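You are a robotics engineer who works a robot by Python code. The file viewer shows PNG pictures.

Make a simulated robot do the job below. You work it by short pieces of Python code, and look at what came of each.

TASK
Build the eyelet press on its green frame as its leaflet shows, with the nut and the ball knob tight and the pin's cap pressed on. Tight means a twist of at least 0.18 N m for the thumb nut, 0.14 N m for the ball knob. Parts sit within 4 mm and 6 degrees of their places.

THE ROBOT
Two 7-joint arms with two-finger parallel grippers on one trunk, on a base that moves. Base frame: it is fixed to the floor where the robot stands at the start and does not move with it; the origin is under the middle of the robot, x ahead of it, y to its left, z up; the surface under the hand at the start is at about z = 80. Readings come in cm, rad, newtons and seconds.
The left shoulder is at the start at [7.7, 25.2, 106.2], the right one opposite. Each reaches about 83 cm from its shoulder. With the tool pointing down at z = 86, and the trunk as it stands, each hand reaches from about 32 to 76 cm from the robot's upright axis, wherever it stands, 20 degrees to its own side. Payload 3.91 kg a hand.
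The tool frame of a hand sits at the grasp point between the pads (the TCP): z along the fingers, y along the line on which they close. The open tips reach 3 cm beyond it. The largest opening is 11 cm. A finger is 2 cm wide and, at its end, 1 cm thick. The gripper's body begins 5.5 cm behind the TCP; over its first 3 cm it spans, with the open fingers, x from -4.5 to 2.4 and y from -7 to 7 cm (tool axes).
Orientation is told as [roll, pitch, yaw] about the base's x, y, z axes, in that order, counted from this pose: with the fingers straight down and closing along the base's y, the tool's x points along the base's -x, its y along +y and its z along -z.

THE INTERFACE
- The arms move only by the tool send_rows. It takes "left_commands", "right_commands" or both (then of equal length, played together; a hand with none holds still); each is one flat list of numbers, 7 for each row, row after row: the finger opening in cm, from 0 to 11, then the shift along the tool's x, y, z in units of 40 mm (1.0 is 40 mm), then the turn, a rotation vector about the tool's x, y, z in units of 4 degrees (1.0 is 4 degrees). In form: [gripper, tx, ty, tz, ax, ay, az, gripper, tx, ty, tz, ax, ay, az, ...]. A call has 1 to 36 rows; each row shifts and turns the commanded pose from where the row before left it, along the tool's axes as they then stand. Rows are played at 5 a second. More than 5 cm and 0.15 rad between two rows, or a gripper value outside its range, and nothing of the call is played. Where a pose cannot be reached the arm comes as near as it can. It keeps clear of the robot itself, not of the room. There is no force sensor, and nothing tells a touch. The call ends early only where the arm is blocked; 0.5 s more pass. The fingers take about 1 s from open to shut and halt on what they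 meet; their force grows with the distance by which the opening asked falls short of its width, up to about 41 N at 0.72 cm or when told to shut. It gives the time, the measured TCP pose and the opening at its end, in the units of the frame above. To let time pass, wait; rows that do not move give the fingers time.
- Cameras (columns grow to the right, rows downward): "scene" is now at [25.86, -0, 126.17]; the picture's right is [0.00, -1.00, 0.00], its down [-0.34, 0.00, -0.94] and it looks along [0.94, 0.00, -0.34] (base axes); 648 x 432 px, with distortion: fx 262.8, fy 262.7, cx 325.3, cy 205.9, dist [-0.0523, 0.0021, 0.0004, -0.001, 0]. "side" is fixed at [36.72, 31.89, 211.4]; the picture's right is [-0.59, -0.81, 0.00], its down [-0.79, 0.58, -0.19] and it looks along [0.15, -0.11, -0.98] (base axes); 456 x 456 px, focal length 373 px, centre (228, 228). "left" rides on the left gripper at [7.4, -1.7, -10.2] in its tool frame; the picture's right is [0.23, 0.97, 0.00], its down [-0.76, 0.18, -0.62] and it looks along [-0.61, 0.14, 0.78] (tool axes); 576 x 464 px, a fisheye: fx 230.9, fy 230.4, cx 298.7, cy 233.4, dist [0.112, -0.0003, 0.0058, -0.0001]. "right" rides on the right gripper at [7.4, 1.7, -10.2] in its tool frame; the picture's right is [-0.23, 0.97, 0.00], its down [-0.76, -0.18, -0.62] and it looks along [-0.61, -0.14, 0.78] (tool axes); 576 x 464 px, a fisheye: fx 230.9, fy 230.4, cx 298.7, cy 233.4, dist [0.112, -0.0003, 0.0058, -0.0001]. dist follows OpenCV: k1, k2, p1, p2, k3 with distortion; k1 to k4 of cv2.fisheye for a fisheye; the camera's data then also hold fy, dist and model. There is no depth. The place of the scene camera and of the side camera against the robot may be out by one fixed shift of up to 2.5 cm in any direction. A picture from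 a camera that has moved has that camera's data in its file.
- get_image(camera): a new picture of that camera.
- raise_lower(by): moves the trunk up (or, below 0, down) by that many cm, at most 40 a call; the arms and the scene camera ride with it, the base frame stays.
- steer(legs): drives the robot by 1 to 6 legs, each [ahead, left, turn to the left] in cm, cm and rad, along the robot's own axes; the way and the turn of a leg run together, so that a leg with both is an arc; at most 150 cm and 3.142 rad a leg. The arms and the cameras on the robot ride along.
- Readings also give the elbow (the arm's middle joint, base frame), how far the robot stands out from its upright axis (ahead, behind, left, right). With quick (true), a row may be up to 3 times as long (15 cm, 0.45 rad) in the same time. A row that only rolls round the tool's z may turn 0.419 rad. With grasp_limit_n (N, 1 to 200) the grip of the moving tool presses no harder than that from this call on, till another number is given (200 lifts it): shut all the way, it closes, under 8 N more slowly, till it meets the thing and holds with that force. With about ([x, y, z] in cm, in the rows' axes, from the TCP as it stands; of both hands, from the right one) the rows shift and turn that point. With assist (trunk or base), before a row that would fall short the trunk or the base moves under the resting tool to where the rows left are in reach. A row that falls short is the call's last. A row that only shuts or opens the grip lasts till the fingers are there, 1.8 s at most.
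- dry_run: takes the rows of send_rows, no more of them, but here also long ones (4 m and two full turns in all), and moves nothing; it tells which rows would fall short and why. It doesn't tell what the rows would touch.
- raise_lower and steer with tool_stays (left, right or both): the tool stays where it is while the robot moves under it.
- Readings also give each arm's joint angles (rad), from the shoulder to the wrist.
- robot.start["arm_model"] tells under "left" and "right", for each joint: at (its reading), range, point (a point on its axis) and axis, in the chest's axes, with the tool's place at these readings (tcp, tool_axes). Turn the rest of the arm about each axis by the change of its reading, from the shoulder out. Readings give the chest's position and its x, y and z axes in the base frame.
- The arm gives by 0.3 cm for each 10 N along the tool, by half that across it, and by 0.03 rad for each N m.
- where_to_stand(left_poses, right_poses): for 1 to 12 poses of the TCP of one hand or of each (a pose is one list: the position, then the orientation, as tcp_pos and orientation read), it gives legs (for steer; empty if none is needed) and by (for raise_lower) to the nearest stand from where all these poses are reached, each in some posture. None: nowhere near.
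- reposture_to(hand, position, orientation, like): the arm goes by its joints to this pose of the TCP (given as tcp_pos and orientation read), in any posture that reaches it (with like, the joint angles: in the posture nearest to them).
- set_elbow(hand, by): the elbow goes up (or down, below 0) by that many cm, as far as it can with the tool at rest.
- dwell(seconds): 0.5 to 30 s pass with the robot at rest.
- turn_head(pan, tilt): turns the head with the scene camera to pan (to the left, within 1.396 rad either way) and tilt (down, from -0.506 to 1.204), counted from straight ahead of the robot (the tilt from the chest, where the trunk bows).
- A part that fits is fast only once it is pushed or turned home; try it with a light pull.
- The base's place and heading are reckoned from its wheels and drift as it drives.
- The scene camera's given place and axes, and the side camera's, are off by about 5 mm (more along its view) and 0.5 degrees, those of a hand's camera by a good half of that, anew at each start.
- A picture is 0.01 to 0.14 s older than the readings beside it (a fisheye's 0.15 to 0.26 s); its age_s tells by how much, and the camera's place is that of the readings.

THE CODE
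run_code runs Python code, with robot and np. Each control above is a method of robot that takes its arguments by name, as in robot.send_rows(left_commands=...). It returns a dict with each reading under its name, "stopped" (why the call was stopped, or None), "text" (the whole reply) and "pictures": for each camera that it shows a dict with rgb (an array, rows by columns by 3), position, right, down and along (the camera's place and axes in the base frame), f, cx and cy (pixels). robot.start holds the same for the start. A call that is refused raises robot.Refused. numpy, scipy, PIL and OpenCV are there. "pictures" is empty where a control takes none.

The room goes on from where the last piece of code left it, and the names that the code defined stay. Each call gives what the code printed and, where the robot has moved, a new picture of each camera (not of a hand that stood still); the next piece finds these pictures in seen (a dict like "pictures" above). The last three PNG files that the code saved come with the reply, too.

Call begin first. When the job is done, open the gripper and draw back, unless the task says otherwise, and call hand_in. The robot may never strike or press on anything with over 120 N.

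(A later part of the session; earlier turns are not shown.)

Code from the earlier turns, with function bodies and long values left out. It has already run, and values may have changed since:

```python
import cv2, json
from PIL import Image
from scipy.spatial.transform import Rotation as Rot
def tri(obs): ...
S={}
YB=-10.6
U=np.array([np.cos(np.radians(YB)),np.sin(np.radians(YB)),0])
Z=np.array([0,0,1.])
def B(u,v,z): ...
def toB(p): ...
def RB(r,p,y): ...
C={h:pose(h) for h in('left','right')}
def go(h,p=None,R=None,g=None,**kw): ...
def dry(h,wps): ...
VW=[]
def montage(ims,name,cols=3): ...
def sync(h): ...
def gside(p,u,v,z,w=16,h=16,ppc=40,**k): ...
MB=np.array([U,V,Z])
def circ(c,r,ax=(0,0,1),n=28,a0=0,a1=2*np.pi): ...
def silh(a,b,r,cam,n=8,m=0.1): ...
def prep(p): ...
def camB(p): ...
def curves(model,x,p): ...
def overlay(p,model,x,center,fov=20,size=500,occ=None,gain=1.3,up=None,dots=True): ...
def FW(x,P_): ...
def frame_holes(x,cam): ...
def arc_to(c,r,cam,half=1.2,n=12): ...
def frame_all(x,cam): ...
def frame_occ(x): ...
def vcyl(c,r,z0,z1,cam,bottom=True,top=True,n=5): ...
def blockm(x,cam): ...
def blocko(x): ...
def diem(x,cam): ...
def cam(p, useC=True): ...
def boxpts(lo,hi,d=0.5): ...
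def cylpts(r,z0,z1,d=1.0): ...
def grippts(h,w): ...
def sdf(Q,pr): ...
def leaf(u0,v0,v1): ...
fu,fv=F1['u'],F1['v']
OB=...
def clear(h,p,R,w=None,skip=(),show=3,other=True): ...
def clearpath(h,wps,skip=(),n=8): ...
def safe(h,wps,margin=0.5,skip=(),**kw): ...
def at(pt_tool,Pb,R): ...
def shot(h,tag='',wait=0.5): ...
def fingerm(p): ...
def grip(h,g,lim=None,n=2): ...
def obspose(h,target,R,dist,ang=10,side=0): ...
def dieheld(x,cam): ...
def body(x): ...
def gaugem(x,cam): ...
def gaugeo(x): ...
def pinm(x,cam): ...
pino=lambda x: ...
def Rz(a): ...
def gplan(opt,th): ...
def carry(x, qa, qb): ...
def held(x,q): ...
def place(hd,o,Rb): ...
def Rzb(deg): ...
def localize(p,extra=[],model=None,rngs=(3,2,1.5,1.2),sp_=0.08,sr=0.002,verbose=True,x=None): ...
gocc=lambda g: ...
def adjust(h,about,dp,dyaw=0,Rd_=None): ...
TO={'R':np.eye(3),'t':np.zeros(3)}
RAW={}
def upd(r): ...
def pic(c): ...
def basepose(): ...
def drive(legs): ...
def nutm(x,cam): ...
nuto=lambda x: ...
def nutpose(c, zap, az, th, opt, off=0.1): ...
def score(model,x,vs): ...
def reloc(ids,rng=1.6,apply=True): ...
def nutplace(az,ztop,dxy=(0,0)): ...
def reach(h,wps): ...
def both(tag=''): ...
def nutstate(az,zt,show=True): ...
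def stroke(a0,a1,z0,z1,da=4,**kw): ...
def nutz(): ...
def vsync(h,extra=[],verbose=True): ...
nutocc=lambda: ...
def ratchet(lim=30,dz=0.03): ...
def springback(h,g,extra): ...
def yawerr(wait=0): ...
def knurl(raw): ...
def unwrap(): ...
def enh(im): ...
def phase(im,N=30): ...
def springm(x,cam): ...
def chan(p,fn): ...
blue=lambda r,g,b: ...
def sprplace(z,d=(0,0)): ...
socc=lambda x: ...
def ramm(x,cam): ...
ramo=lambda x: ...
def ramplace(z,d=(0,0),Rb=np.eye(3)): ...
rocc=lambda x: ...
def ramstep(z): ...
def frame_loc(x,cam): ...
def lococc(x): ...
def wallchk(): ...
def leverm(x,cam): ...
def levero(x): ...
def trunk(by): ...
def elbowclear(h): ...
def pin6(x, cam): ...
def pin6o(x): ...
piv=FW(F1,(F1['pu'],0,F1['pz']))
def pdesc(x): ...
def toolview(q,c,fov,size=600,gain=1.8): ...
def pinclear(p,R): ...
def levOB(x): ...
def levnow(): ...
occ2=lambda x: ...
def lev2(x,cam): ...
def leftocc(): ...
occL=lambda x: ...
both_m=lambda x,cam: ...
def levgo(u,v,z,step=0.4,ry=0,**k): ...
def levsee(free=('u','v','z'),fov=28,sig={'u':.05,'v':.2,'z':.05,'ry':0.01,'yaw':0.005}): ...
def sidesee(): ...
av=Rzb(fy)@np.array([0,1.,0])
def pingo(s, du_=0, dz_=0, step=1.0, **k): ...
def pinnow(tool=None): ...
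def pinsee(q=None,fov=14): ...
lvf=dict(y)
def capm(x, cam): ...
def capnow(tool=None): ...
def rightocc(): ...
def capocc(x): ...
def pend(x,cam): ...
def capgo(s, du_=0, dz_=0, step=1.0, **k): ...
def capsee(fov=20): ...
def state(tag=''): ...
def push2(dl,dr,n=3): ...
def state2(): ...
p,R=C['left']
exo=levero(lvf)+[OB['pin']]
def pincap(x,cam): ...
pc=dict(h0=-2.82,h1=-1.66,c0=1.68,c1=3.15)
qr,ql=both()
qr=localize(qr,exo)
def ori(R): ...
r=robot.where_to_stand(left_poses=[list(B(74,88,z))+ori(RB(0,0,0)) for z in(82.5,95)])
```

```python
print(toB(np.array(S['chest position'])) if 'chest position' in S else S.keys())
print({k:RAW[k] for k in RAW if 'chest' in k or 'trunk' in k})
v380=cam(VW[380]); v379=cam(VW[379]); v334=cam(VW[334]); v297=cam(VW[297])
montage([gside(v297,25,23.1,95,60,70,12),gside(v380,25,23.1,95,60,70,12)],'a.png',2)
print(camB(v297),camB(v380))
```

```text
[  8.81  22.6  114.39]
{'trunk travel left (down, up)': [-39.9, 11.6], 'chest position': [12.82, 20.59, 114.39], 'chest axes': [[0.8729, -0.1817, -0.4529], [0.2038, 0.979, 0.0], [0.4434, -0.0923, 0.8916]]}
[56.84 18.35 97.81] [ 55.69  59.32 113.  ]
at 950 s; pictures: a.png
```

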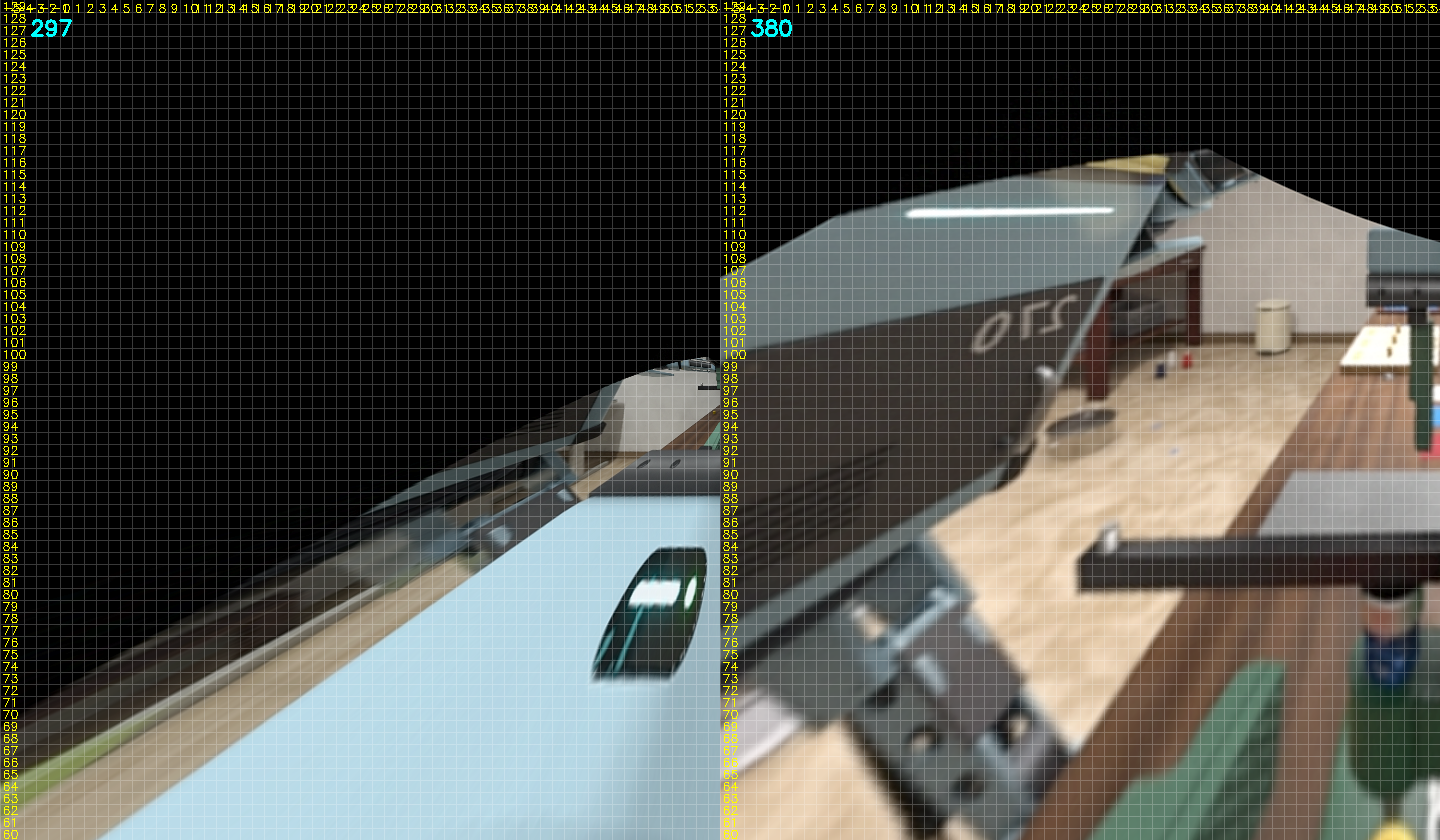

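```python
X,e=tri([(v379,72,378),(v380,496,129)]); print('270',toB(X),e)
Image.fromarray(np.hstack([cv2.resize(v379['rgb'][60:464,0:250],None,fx=2.4,fy=2.4,interpolation=cv2.INTER_CUBIC),cv2.resize(v380['rgb'][0:404,326:576],None,fx=2.4,fy=2.4,interpolation=cv2.INTER_CUBIC)])).save('a.png')
for h in('left',):
    am=robot.start['arm_model'][h]; print(am)
```

```text
270 [ 6.09  9.66 99.84] [[3.1, -5.6], [3.2, -3.9]]
{'at': [2.6447, 0.57718, -1.14092, 1.92667, 2.28882, -2.0101, 1.6153], 'range': [[-1.15192, 2.96706], [-0.40143, 2.56563], [-2.56563, 2.56563], [0.03491, 2.51327], [-2.86234, 2.86234], [-2.00713, 2.00713], [-3.00197, 3.00197]], 'point': [[2.0, 18.2, 0.0], [2.0, 25.2, 0.0], [5.99, 30.65, 7.36], [14.9, 41.07, 26.42], [13.33, 32.92, 32.48], [7.87, 14.04, 39.55], [10.81, 14.04, 34.89]], 'axis': [[0.0, -1.0, 0.0], [-0.8791, 0.0, 0.4767], [-0.3995, -0.5456, -0.7367], [0.9075, -0.3493, -0.2334], [0.2611, 0.9041, -0.3382], [-0.8449, 0.0445, -0.5331], [-0.5336, 0.0001, 0.8457]], 'slides': [False, False, False, False, False, False, False], 'tcp': [18.01, 14.03, 23.48], 'tool_axes': [[-0.8457, 0.0001, -0.5336], [0.0001, 1.0, -0.0001], [0.5336, -0.0001, -0.8457]]}
at 950 s; pictures: a.png
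```

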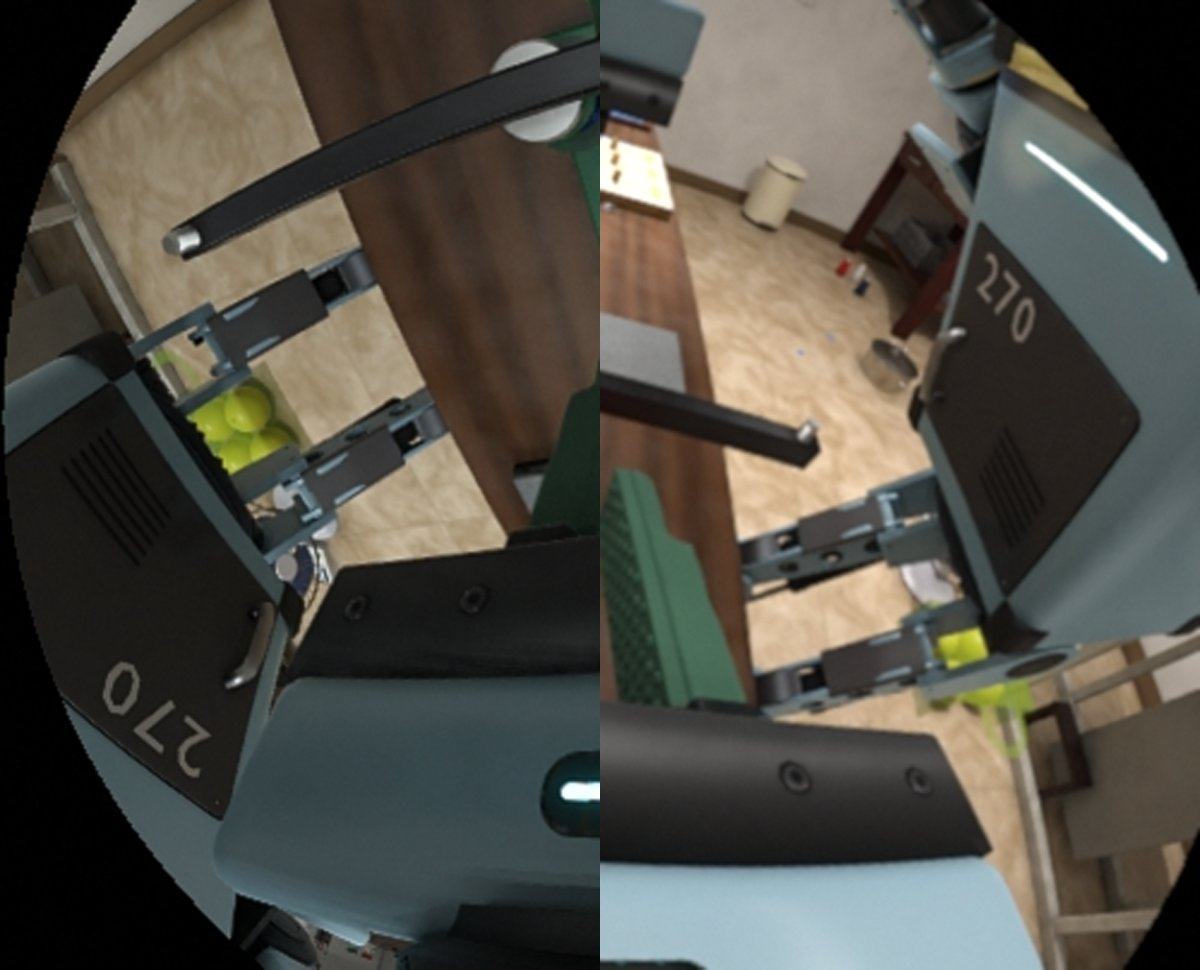

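```python
def pr(a,b): 
    X,e=tri([(v379,a[0]/2.4,a[1]/2.4+60),(v380,326+(b[0]-600)/2.4,b[1]/2.4)]); return toB(X),e
for n,a,b in[('corner L',(112,383),(1003,598)),('7',(158,722),(1003,297)),('door top R',(219,815),(984,222)),('corner R',(279,592),(920,420)),('legL end',(352,270),(778,686)),('legL knee',(212,345),(925,650)),('legR knee',(300,490),(888,512))]: print(n,*pr(a,b))
r=robot.get_image(camera='scene'); print(toB(TO['R']@np.array(r['pictures']['scene']['position'])+TO['t']))
```

```text
corner L [ 5.33 35.67 83.55] [[-0.5, 0.3], [-0.5, 0.2]]
7 [ 14.95  17.09 101.47] [[-0.1, 0.1], [-0.1, 0.1]]
door top R [ 15.85   9.73 104.48] [[-1.2, 1.8], [-1.1, 1.1]]
corner R [ 4.64 10.1  81.92] [[-0.4, 0.4], [-0.4, 0.2]]
legL end [11.03 34.33 53.56] [[1.4, -0.9], [1.4, -0.4]]
legL knee [-1.35 33.44 67.4 ] [[-0.2, 0.2], [-0.2, 0.1]]
legR knee [ 0.77 14.37 69.36] [[-0.6, 0.5], [-0.6, 0.3]]
[ 25.59  24.79 129.43]
at 950 s; pictures: none, as the robot has not moved
```

```python
safe('right',[(B(54,28,107),RB(0,0,-80),3.2),(B(46,8,104),RB(0,0,-30),3.2)],margin=1.5)
wps=[(B(30,-16,100),RB(0,0,20),3.2),(B(20,-24,88),RB(0,0,40),3.2),(B(20,-26,62),RB(0,0,45),3.2)]
print(clearpath('right',wps)); dry('right',[(p,R) for p,R,g in wps])
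r=robot.turn_head(pan=0.3,tilt=0.95); upd(r)
Image.fromarray(robot.get_image(camera='scene')['pictures']['scene']['rgb']).resize((1296,864),Image.BICUBIC).save('a.png')
```

```text
clear [(3.14, 'finger', 'pin'), (11.47, 'finger', 'pin')]
right B [ 45.87   8.13 104.15] res [-0.13  0.13  0.15 -0.26  0.01  0.3 ] w 3.19 q [ 2.4   0.68 -1.64  2.05 -1.27  1.58 -1.27] t 952.3
[(16.32, 'finger', 'frog'), (11.41, 'finger', 'table'), (7.44, 'body', 'table')]
right hand would fall short: row 3, 4, 5, 6, 7, 8 (row 3: joint 4 at its end (1 is at the shoulder); short by 6.1 cm and 0.175 rad; another posture of the arm reaches the last pose; with assist the robot looks for a place from which the rows are in reach)
at 953 s; pictures: scene, right, side, a.png
```

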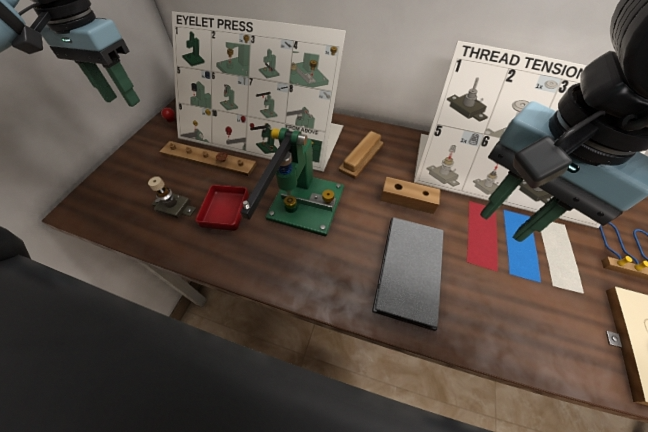

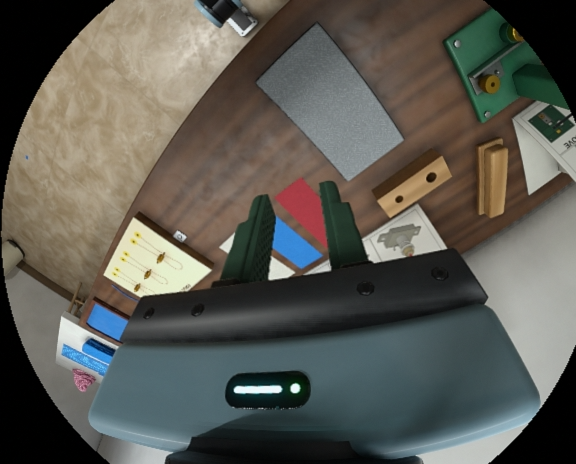

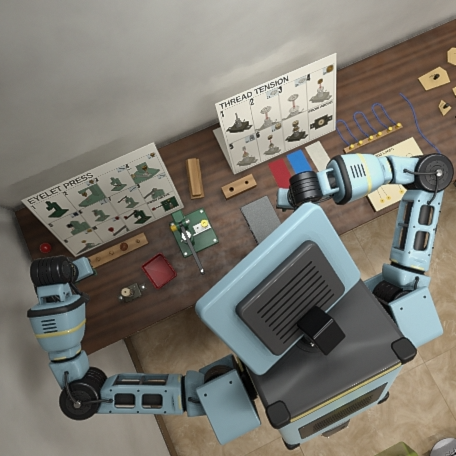

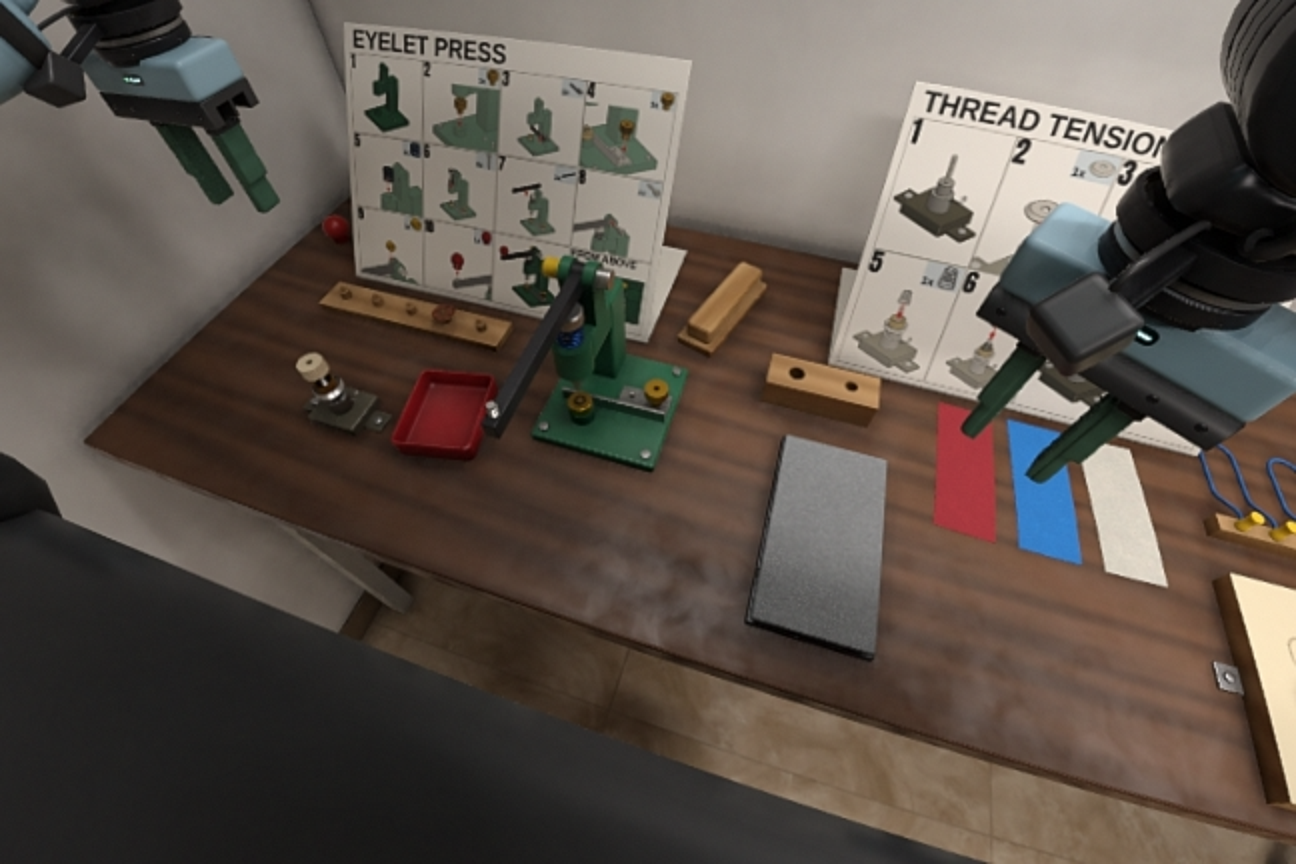

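```python
wps=[(B(40,-22,102),RB(0,0,0),3.2),(B(20,-42,96),RB(0,0,20),3.2),(B(19,-40,66),RB(0,0,35),3.2)]
print(clearpath('right',wps)); r=dry('right',[(p,R) for p,R,g in wps])
if 'every row' in r['text']:
    for wp in wps[:2]+[(B(19.5,-41,80),RB(0,0,28),3.2)]:
        safe('right',[wp],margin=3); print(elbowclear('right'),toB(S['right_elbow']))
```

```text
[(16.8, 'finger', 'frog'), (14.25, 'finger', 'frog'), (8.84, 'body', 'table')]
right hand would fall short: row 6, 7, 8, 9, 10, 11 (row 6: joint 7 at its end (1 is at the shoulder); short by 7.9 cm and 0.087 rad; another posture of the arm reaches the last pose; with assist the robot looks for a place from which the rows are in reach)
at 953 s; pictures: scene, side
```

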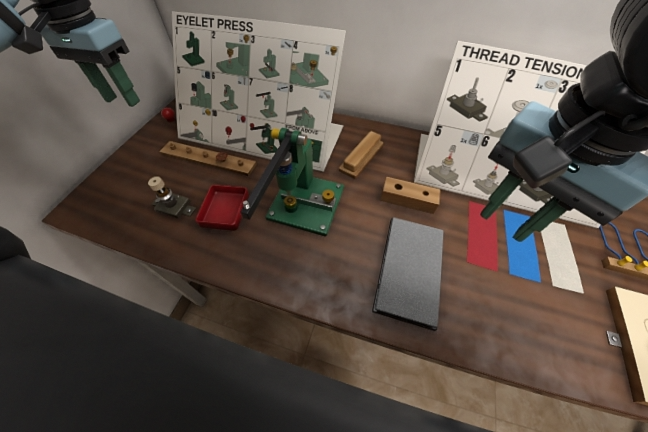

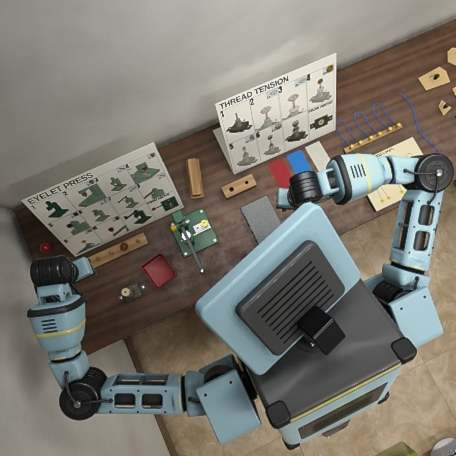

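```python
wps=[(B(38,-8,100),RB(0,25,-70),3.2),(B(22,-14,88),RB(0,40,-90),3.2),(B(21,-12,75),RB(0,40,-90),3.2),(B(21,-10,62),RB(0,40,-90),3.2)]
print(clearpath('right',wps)); r=dry('right',[(p,R) for p,R,g in wps])
if 'every row' in r['text']:
    for wp in wps:
        safe('right',[wp],margin=3); ec=elbowclear('right'); print(ec,toB(S['right_elbow']))
        if ec[0][0]<6: break
    q=shot('right'); Image.fromarray((255*np.clip(q['rgb']/255*1.5,0,1)**0.7).astype(np.uint8)).resize((1152,928),Image.BICUBIC).save('a.png')
```

```text
[(16.86, 'finger', 'table'), (9.17, 'finger', 'table'), (6.31, 'body', 'table'), (6.5, 'body', 'table')]
every row is in reach
clear [(16.86, 'finger', 'table')]
right B [37.73 -8.1  99.93] res [-0.27 -0.1  -0.07 -0.05 -0.24 -0.08] w 3.19 q [ 2.28  1.46 -1.66  2.25 -1.07  1.48 -1.13] t 955.2
[(29.1, 'frog'), (30.0, 'table')] [ 16.58 -35.01 113.77]
clear [(9.17, 'finger', 'table')]
right B [ 21.82 -13.9   87.86] res [-0.18  0.1  -0.14 -0.01 -0.26 -0.03] w 3.19 q [ 2.06  2.23 -1.95  2.43 -1.14  1.23 -1.55] t 956.9
[(43.6, 'table'), (44.0, 'frog')] [ -7.67 -30.65 110.99]
clear [(6.31, 'body', 'table')]
right B [ 20.8  -12.1   74.79] res [-0.2  -0.1  -0.21 -0.01 -0.18  0.05] w 3.19 q [ 1.9   1.91 -2.35  2.26 -1.25  0.7  -1.73] t 958.4
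[(37.2, 'frog'), (37.2, 'table')] [  1.02 -34.57 111.17]
clear [(6.5, 'body', 'table')]
right B [ 21.26 -10.21  61.88] res [ 0.26 -0.21 -0.12 -0.06 -0.18  0.16] w 3.19 q [ 1.26  1.36 -2.12  1.89 -0.47  0.25 -2.46] t 959.7
[(21.6, 'frog'), (22.1, 'table')] [ 15.9  -34.28 104.2 ]
at 960 s; pictures: scene, right, side, a.png
```

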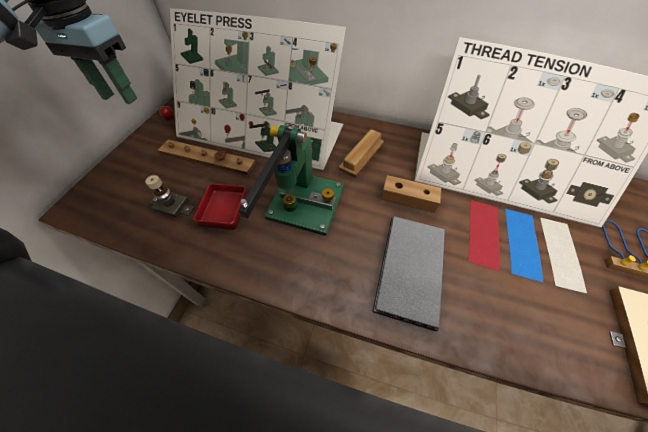

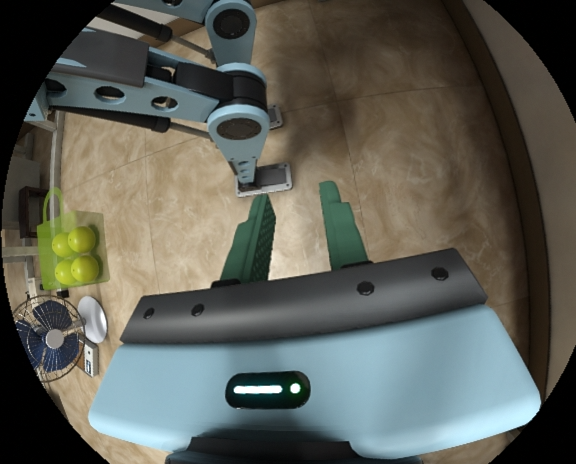

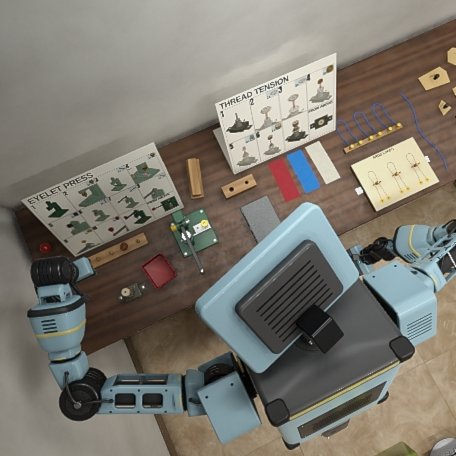

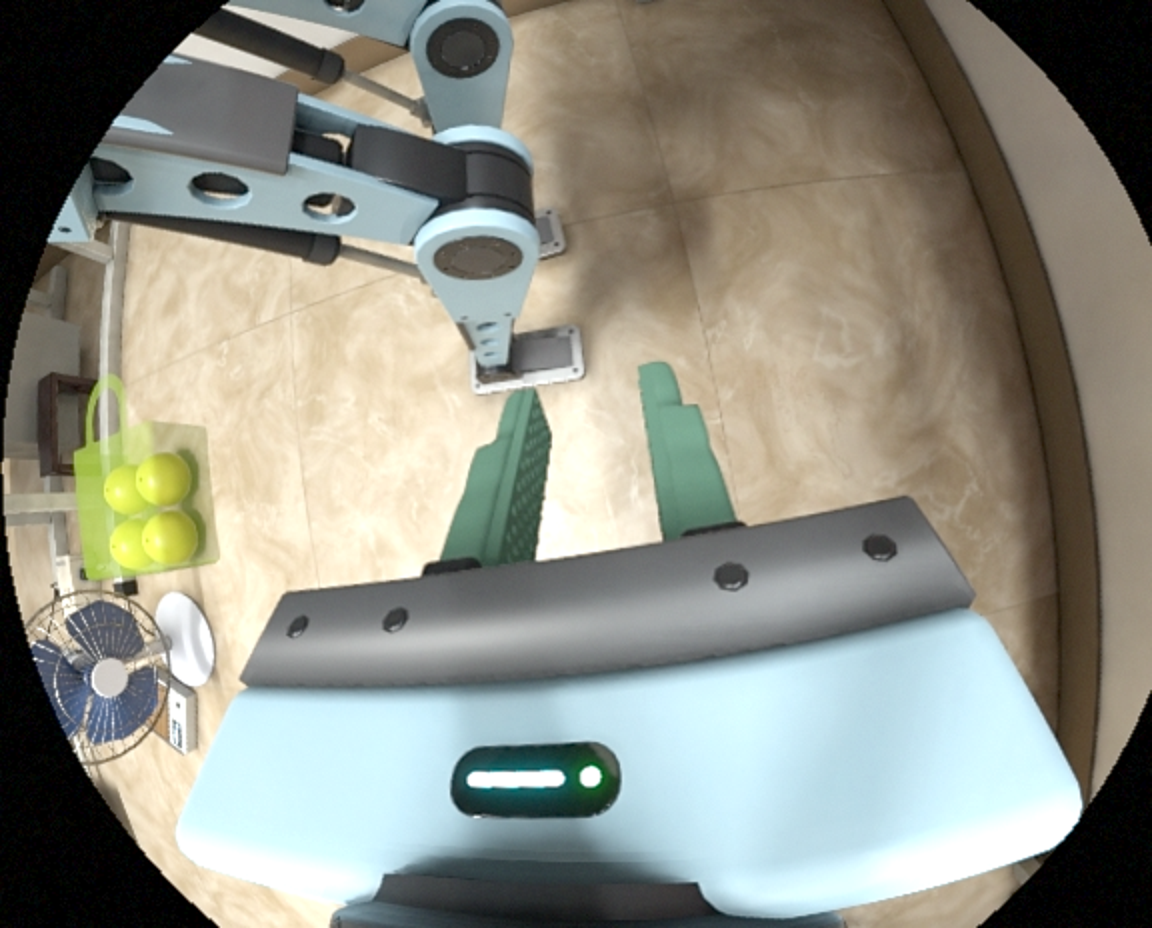

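```python
for wp in [(B(21,-12,75),RB(0,40,-90),3.2),(B(22,-14,90),RB(0,40,-90),3.2),(B(40,-6,104),RB(0,15,-60),3.2)]:
    safe('right',[wp],margin=3); print(elbowclear('right'))
safe('left',[(B(41,69,106),RB(0,0,20),4.5)],margin=3); wallchk()
a=np.radians(-20); dU,dV=13.2,10.4
legs=[[0,0,a],[dU*np.cos(a)+dV*np.sin(a),-dU*np.sin(a)+dV*np.cos(a),0]]; print(legs)
r=drive(legs[:1]); print(toB(S['left_tcp_pos']),toB(S['left_elbow']),toB(S['right_tcp_pos']))
```

```text
clear [(6.5, 'body', 'table')]
right B [ 21.1  -12.14  74.98] res [ 0.1  -0.14 -0.02 -0.12 -0.18  0.05] w 3.19 q [ 1.48  1.78 -2.06  2.23 -1.09  0.53 -1.85] t 961.5
[(35.5, 'frog'), (35.8, 'table')]
clear [(6.38, 'body', 'table')]
right B [ 21.8  -13.96  90.07] res [-0.2   0.04  0.07 -0.24 -0.26  0.03] w 3.19 q [ 1.55  2.17 -1.63  2.44 -0.95  0.98 -1.71] t 962.9
[(46.9, 'frog'), (47.1, 'table')]
clear [(10.74, 'finger', 'table')]
right B [ 39.77  -5.99 103.69] res [-0.23  0.01 -0.31 -0.1  -0.38 -0.14] w 3.19 q [ 1.82  1.22 -0.98  2.21 -1.17  1.79 -1.03] t 964.9
[(23.5, 'frog'), (25.0, 'table')]
clear [(13.89, 'finger', 'tens')]
left B [ 41.02  68.96 105.71] res [ 0.02 -0.04 -0.29 -0.1  -0.4   0.14] w 4.51 q [ 2.18  1.55 -1.32  2.05  1.75 -1.9   0.89] t 966.3
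   left extent V 88.0 elbow [ 14.41  81.12 114.04]
[[0, 0, np.float64(-0.3490658503988659)], [np.float64(8.846933103787036), np.float64(14.287469148072276), 0]]
left [ 0.07  0.23 -0.34 -0.17 -0.23  0.09]
right [-0.03  0.49 -0.3   0.02 -0.39 -0.29]
base [ 4.05 22.55  0.  ] -20.7659972149522
[ 54.55  53.05 105.66] [ 34.34  74.14 113.75] [ 27.45 -16.67 103.7 ]
at 968 s; pictures: scene, right, left, side
```

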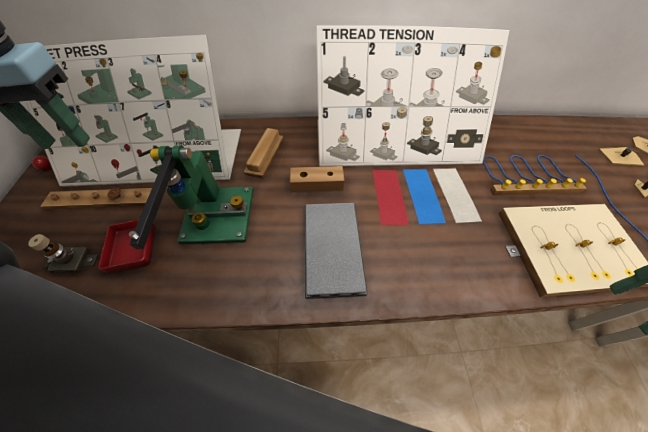

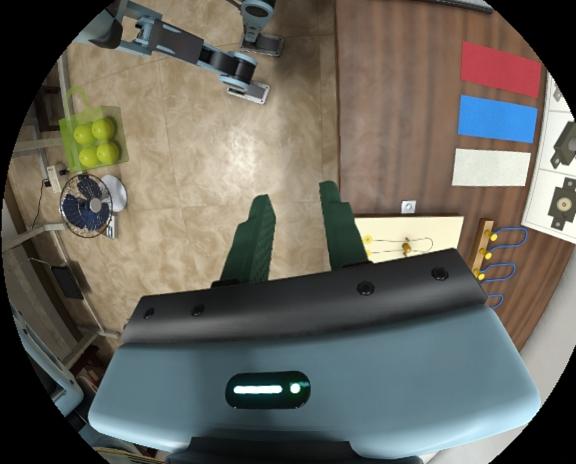

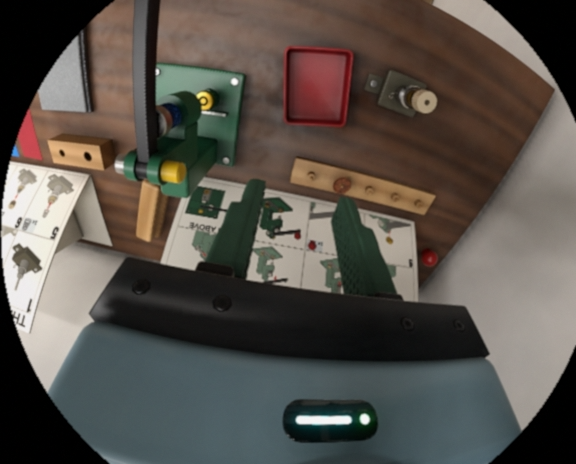

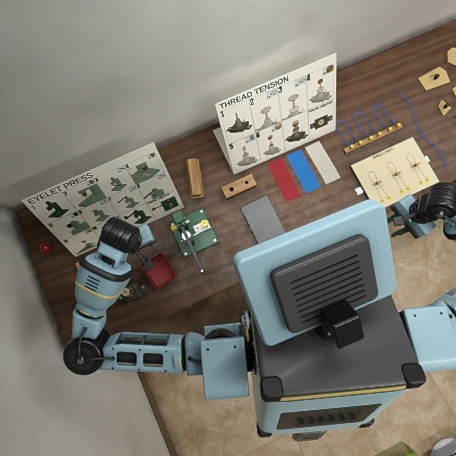

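```python
safe('left',[(B(52,46,107.5),RB(0,0,0),4.5)],margin=2); print(toB(S['left_elbow']))
assert toB(S['left_elbow'])[1]+10.6+7.6<91.5
a=np.radians(-20.77); dU,dV=13.4,10.6
r=drive([[dU*np.cos(a)+dV*np.sin(a),-dU*np.sin(a)+dV*np.cos(a),0]]); print(r['text'][:300]); print(toB(S['left_tcp_pos']),toB(S['left_elbow']),toB(S['right_tcp_pos']), toB(np.array(S['chest position'])))
sync('left'); sync('right')
```

```text
clear [(6.22, 'finger', 'lever')]
left B [ 52.21  46.32 107.3 ] res [ 0.21  0.32 -0.2   0.12 -0.46  0.2 ] w 4.51 q [ 2.19  1.4  -1.26  2.15  1.84 -1.92  1.17] t 969.5
[ 38.47  71.45 114.93]
left [ 0.33  0.3  -0.24  0.11 -0.23  0.15]
right [ 0.25  0.25 -0.28  0.06 -0.27 -0.2 ]
base [17.33 33.68  0.  ] -21.1097718920307
clock: 971.8
left_tcp_pos: [75.59, 42.96, 107.25]
left_orientation: [0.002, -0.004, -0.202]
left_grip_width: 4.51
left_joint angles: [2.19, 1.403, -1.264, 2.152, 1.84, -1.923, 1.166]
left_elbow: [67.16, 70.42, 114.73]
right_tcp_pos: [38.66, -13.92, 103.72]
right_orientation: [0.005, 0.261, -1.609]
r
[ 65.75  57.14 107.26] [ 51.83  82.35 114.96] [ 40.76  -5.92 103.72] [ 22.31  31.76 113.62]
at 972 s; pictures: scene, right, left, side
```

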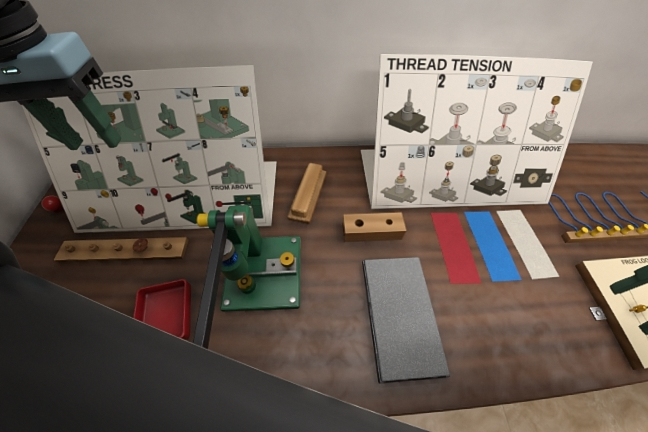

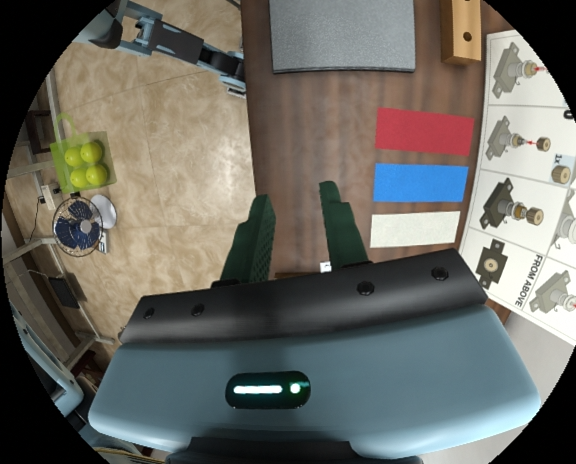

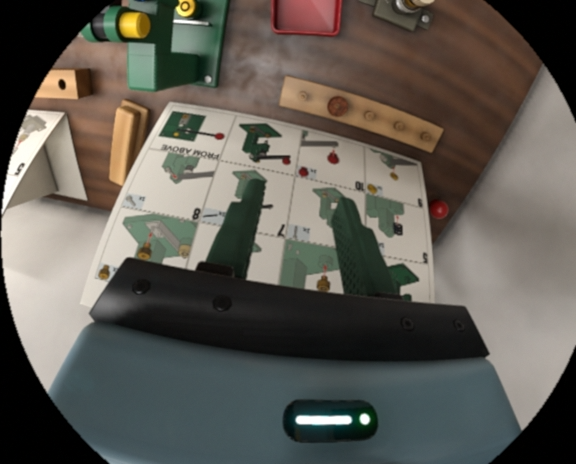

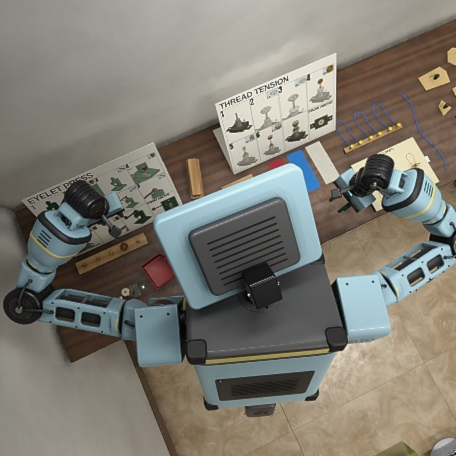

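```python
ids=[]
for wp in [(B(64,57,105),RB(0,0,-70),5),(B(65,55,101),RB(0,0,-100),5)]:
    safe('left',[wp],margin=3); print(toB(S['left_elbow'])); ids.append(shot('left')['id'])
for wp in [(B(56,18,101),RB(0,45,-90),5),(B(60,22,98),RB(0,50,-70),5)]:
    safe('right',[wp],margin=3); print(elbowclear('right')); ids.append(shot('right')['id'])
lococc0=lococc
def lococc(x): return lococc0(x)+levero(dict(lvf,u=lvf['u']+x['u']-fu,v=lvf['v']+x['v']-fv))+[('cyl',tuple(piv-av*2.9+[x['u']-fu,x['v']-fv,0]),tuple(piv+av*3.3+[x['u']-fu,x['v']-fv,0]),0.92)]
vs,x=reloc(ids,apply=False)
montage([overlay(q,frame_loc,x,(56,39,88),fov=50,size=480,occ=lococc) for q in vs],'a.png',4)
```

```text
clear [(9.59, 'finger', 'leafL')]
left B [ 63.92  57.06 104.86] res [-0.08  0.06 -0.14  0.2   0.13  0.07] w 4.97 q [ 2.07  1.45 -1.19  2.24  1.83 -1.88 -0.02] t 974.8
[ 50.92  82.94 113.9 ]
clear [(6.73, 'finger', 'leafL')]
left B [ 65.07  55.05 101.05] res [ 0.07  0.05  0.05  0.16 -0.09 -0.12] w 4.97 q [ 1.96  1.4  -1.24  2.25  1.71 -1.77 -0.52] t 976.7
[ 52.27  82.13 113.36]
clear [(14.9, 'finger', 'block')]
right B [ 55.88  18.03 100.99] res [-0.12  0.03 -0.01 -0.08  0.   -0.21] w 4.98 q [ 1.72  0.54 -1.09  1.93 -1.29  1.31 -0.63] t 979.9
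[(15.6, 'frog'), (16.2, 'table')]
clear [(11.39, 'body', 'leafR')]
right B [59.92 21.89 97.97] res [-0.08 -0.11 -0.03 -0.01 -0.08 -0.07] w 4.98 q [ 1.7   0.29 -1.12  1.53 -1.16  1.49 -1.09] t 981.5
[(14.6, 'table'), (17.3, 'frog')]
coarse (np.float32(32490.14), np.float64(-4.440892098500626e-16), np.float64(-0.2000000000000004))
u=53.122(0.007) v=40.092(0.008) yaw=-0.016(0.002) | n 725 med 0.41
shift 0.03715995171917541 0.20789473454122032 0.43531012075837333
at 982 s; pictures: scene, right, left, side, a.png
```

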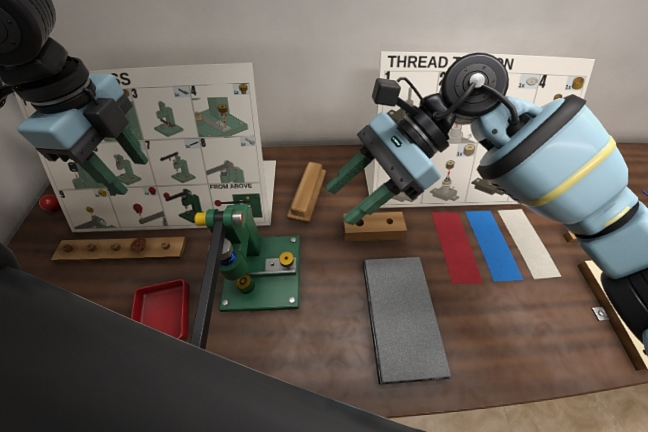

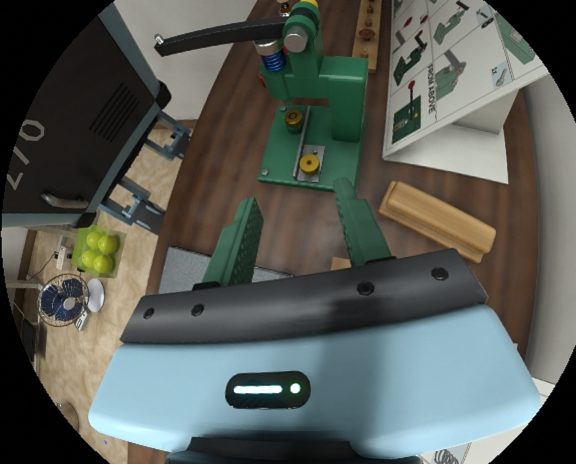

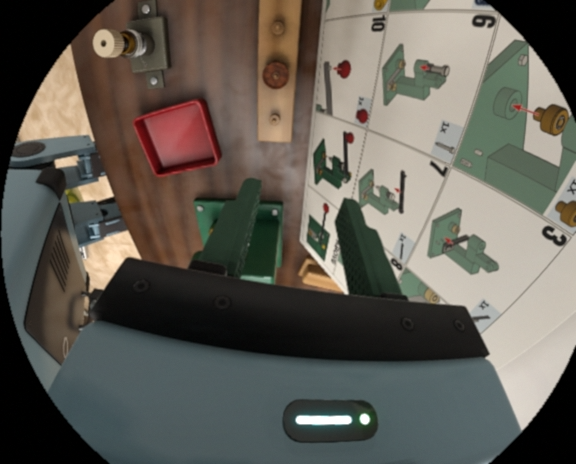

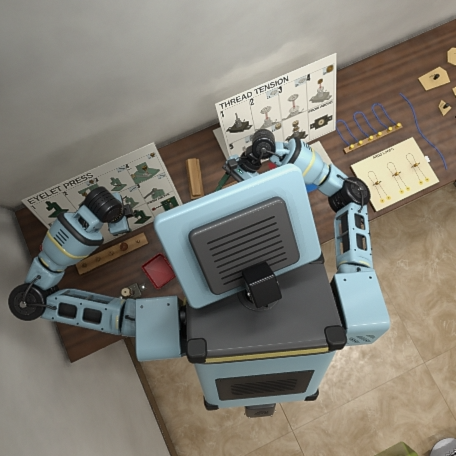

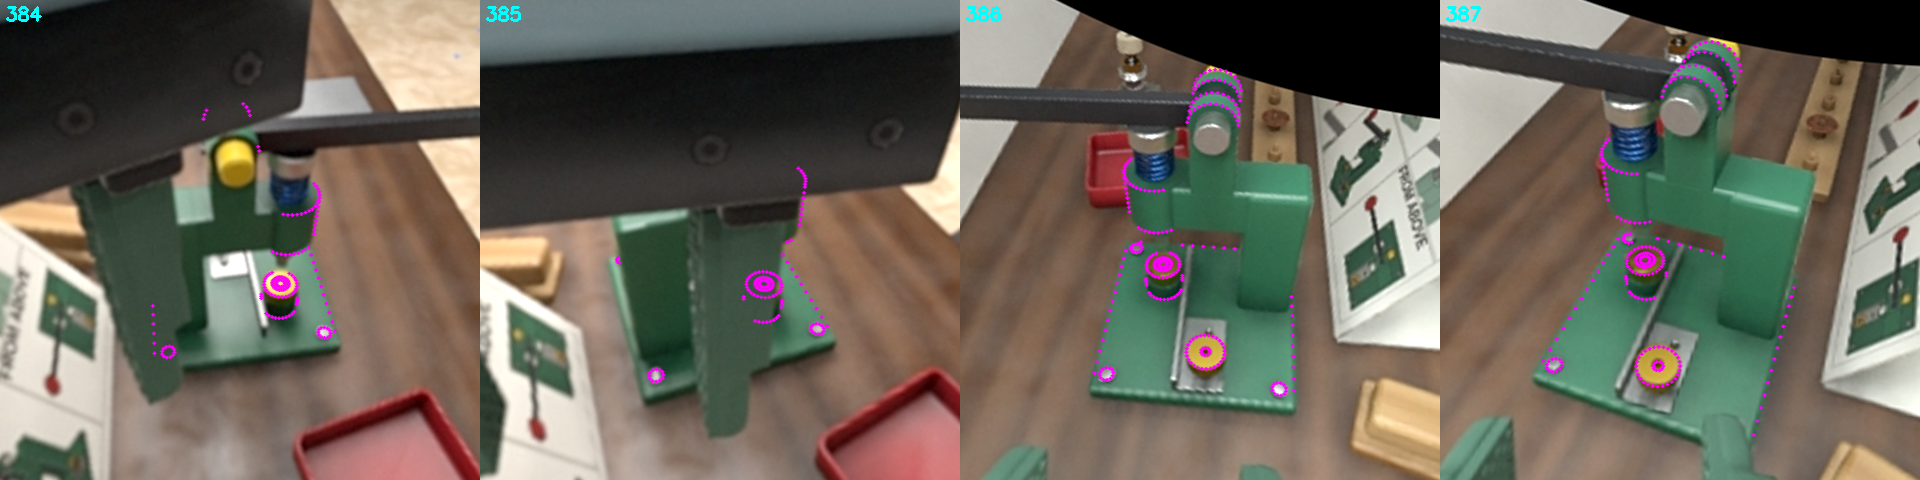

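```python
vs,x=reloc(ids,apply=True)
def elb(): 
    e=toB(S['left_elbow']); print('   elbow',e,'wall gap',round(95.5-7.5-e[1],1)); return e
vb=[]
for wp in [(B(63,66,104),RB(0,0,-40),5),(B(62,80,100),RB(0,0,0),5),(B(66,85,94),RB(0,0,0),5)]:
    safe('left',[wp],margin=2,step=2.5); e=elb(); vb.append(shot('left'))
    if e[1]>86.5: break
montage([overlay(q,None,None,(74,88,82),fov=40,size=640,gain=1.6,up=Z) for q in vb],'a.png',3)
```

```text
coarse (np.float32(32490.14), np.float64(-4.440892098500626e-16), np.float64(-0.2000000000000004))
u=53.122(0.007) v=40.092(0.008) yaw=-0.016(0.002) | n 725 med 0.41
shift 0.03715995171917541 0.20789473454122032 0.43531012075837333
clear [(7.27, 'finger', 'leafL')]
left B [ 63.01  66.05 103.94] res [ 0.01  0.05 -0.06 -0.14 -0.26 -0.04] w 4.97 q [ 1.94  1.73 -1.1   2.22  1.81 -1.84  0.19] t 984.2
   elbow [ 41.99  86.65 113.84] wall gap 1.3
at 985 s; pictures: scene, left, side, a.png
```

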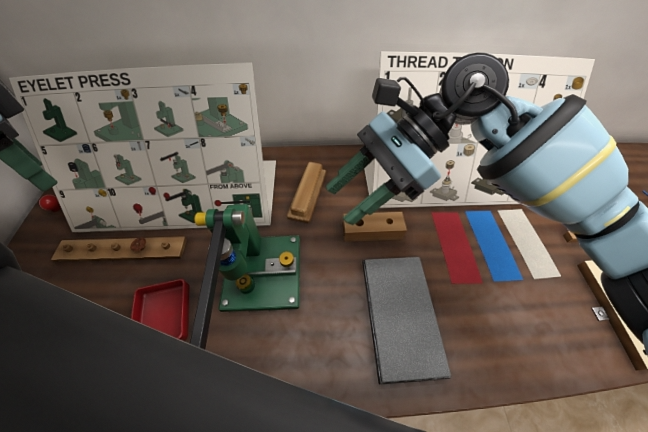

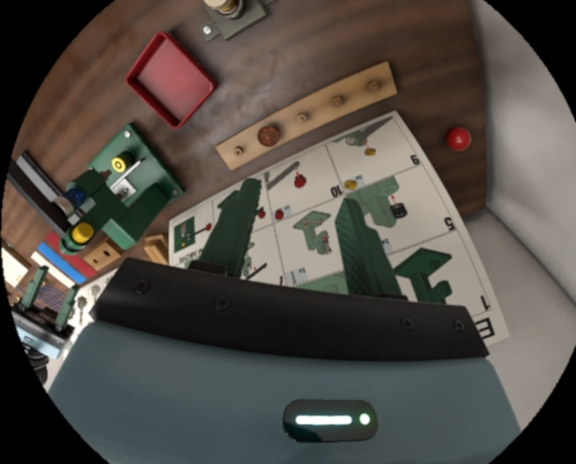

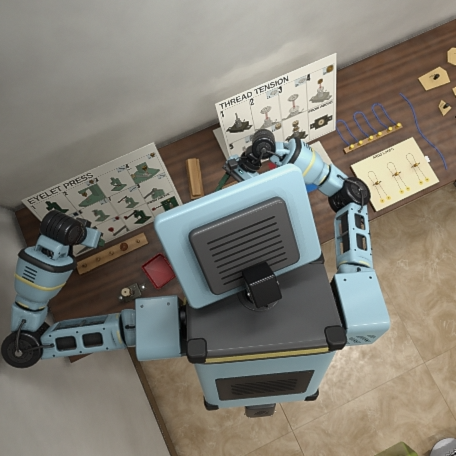

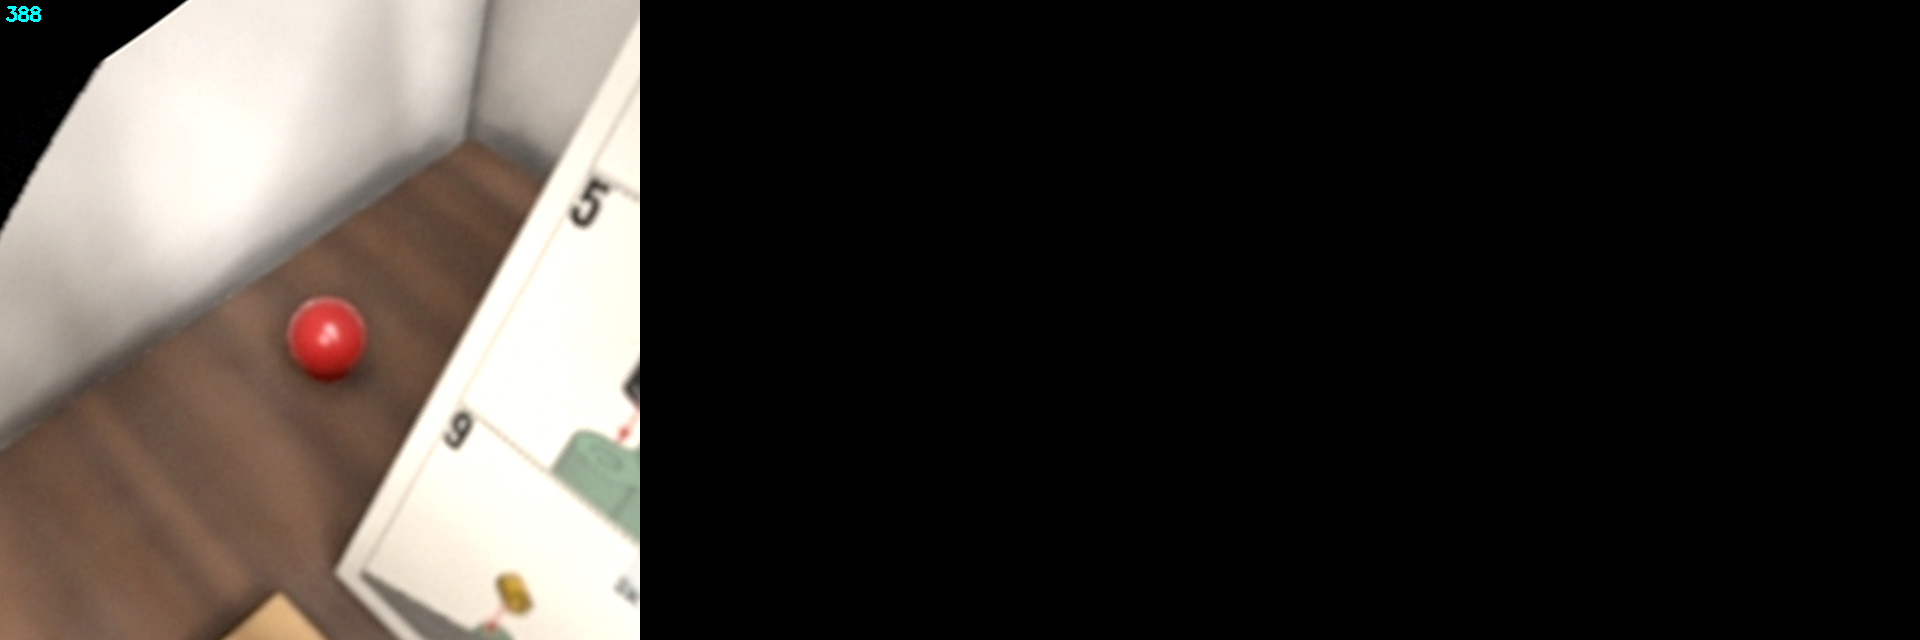

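```python
b,Rb=basepose(); a=np.arctan2((MB@Rb)[1,0],(MB@Rb)[0,0]); print(np.degrees(a))
dU,dV=2.0,-2.8
r=drive([[dU*np.cos(a)+dV*np.sin(a),-dU*np.sin(a)+dV*np.cos(a),0]]); elb(); print(toB(S['left_tcp_pos']),toB(S['right_tcp_pos']))
sync('left'); sync('right')
q=shot('right'); q2=shot('left')
vs,x=reloc([q['id'],q2['id']],rng=1.0,apply=False)
montage([overlay(k,frame_loc,x,(56,39,88),fov=50,size=480,occ=lococc) for k in vs],'a.png',2)
```

```text
-20.674461771272327
left [-0.11 -0.37 -0.08 -0.05 -0.41 -0.21]
right [-0.26 -0.54 -0.07 -0.01 -0.08 -0.19]
base [19.6  31.23  0.  ] -20.674461771272327
   elbow [ 44.2   84.33 113.8 ] wall gap 3.7
[ 65.08  63.25 103.92] [62.1  19.34 97.93]
coarse (np.float32(18677.062), np.float64(-2.220446049250313e-16), np.float64(-2.220446049250313e-16))
u=53.208(0.008) v=40.299(0.009) yaw=-0.015(0.002) | n 448 med 0.31
shift -0.0485831129738159 0.0009320950389053451 0.3374377483484126
at 988 s; pictures: scene, right, left, side, a.png
```

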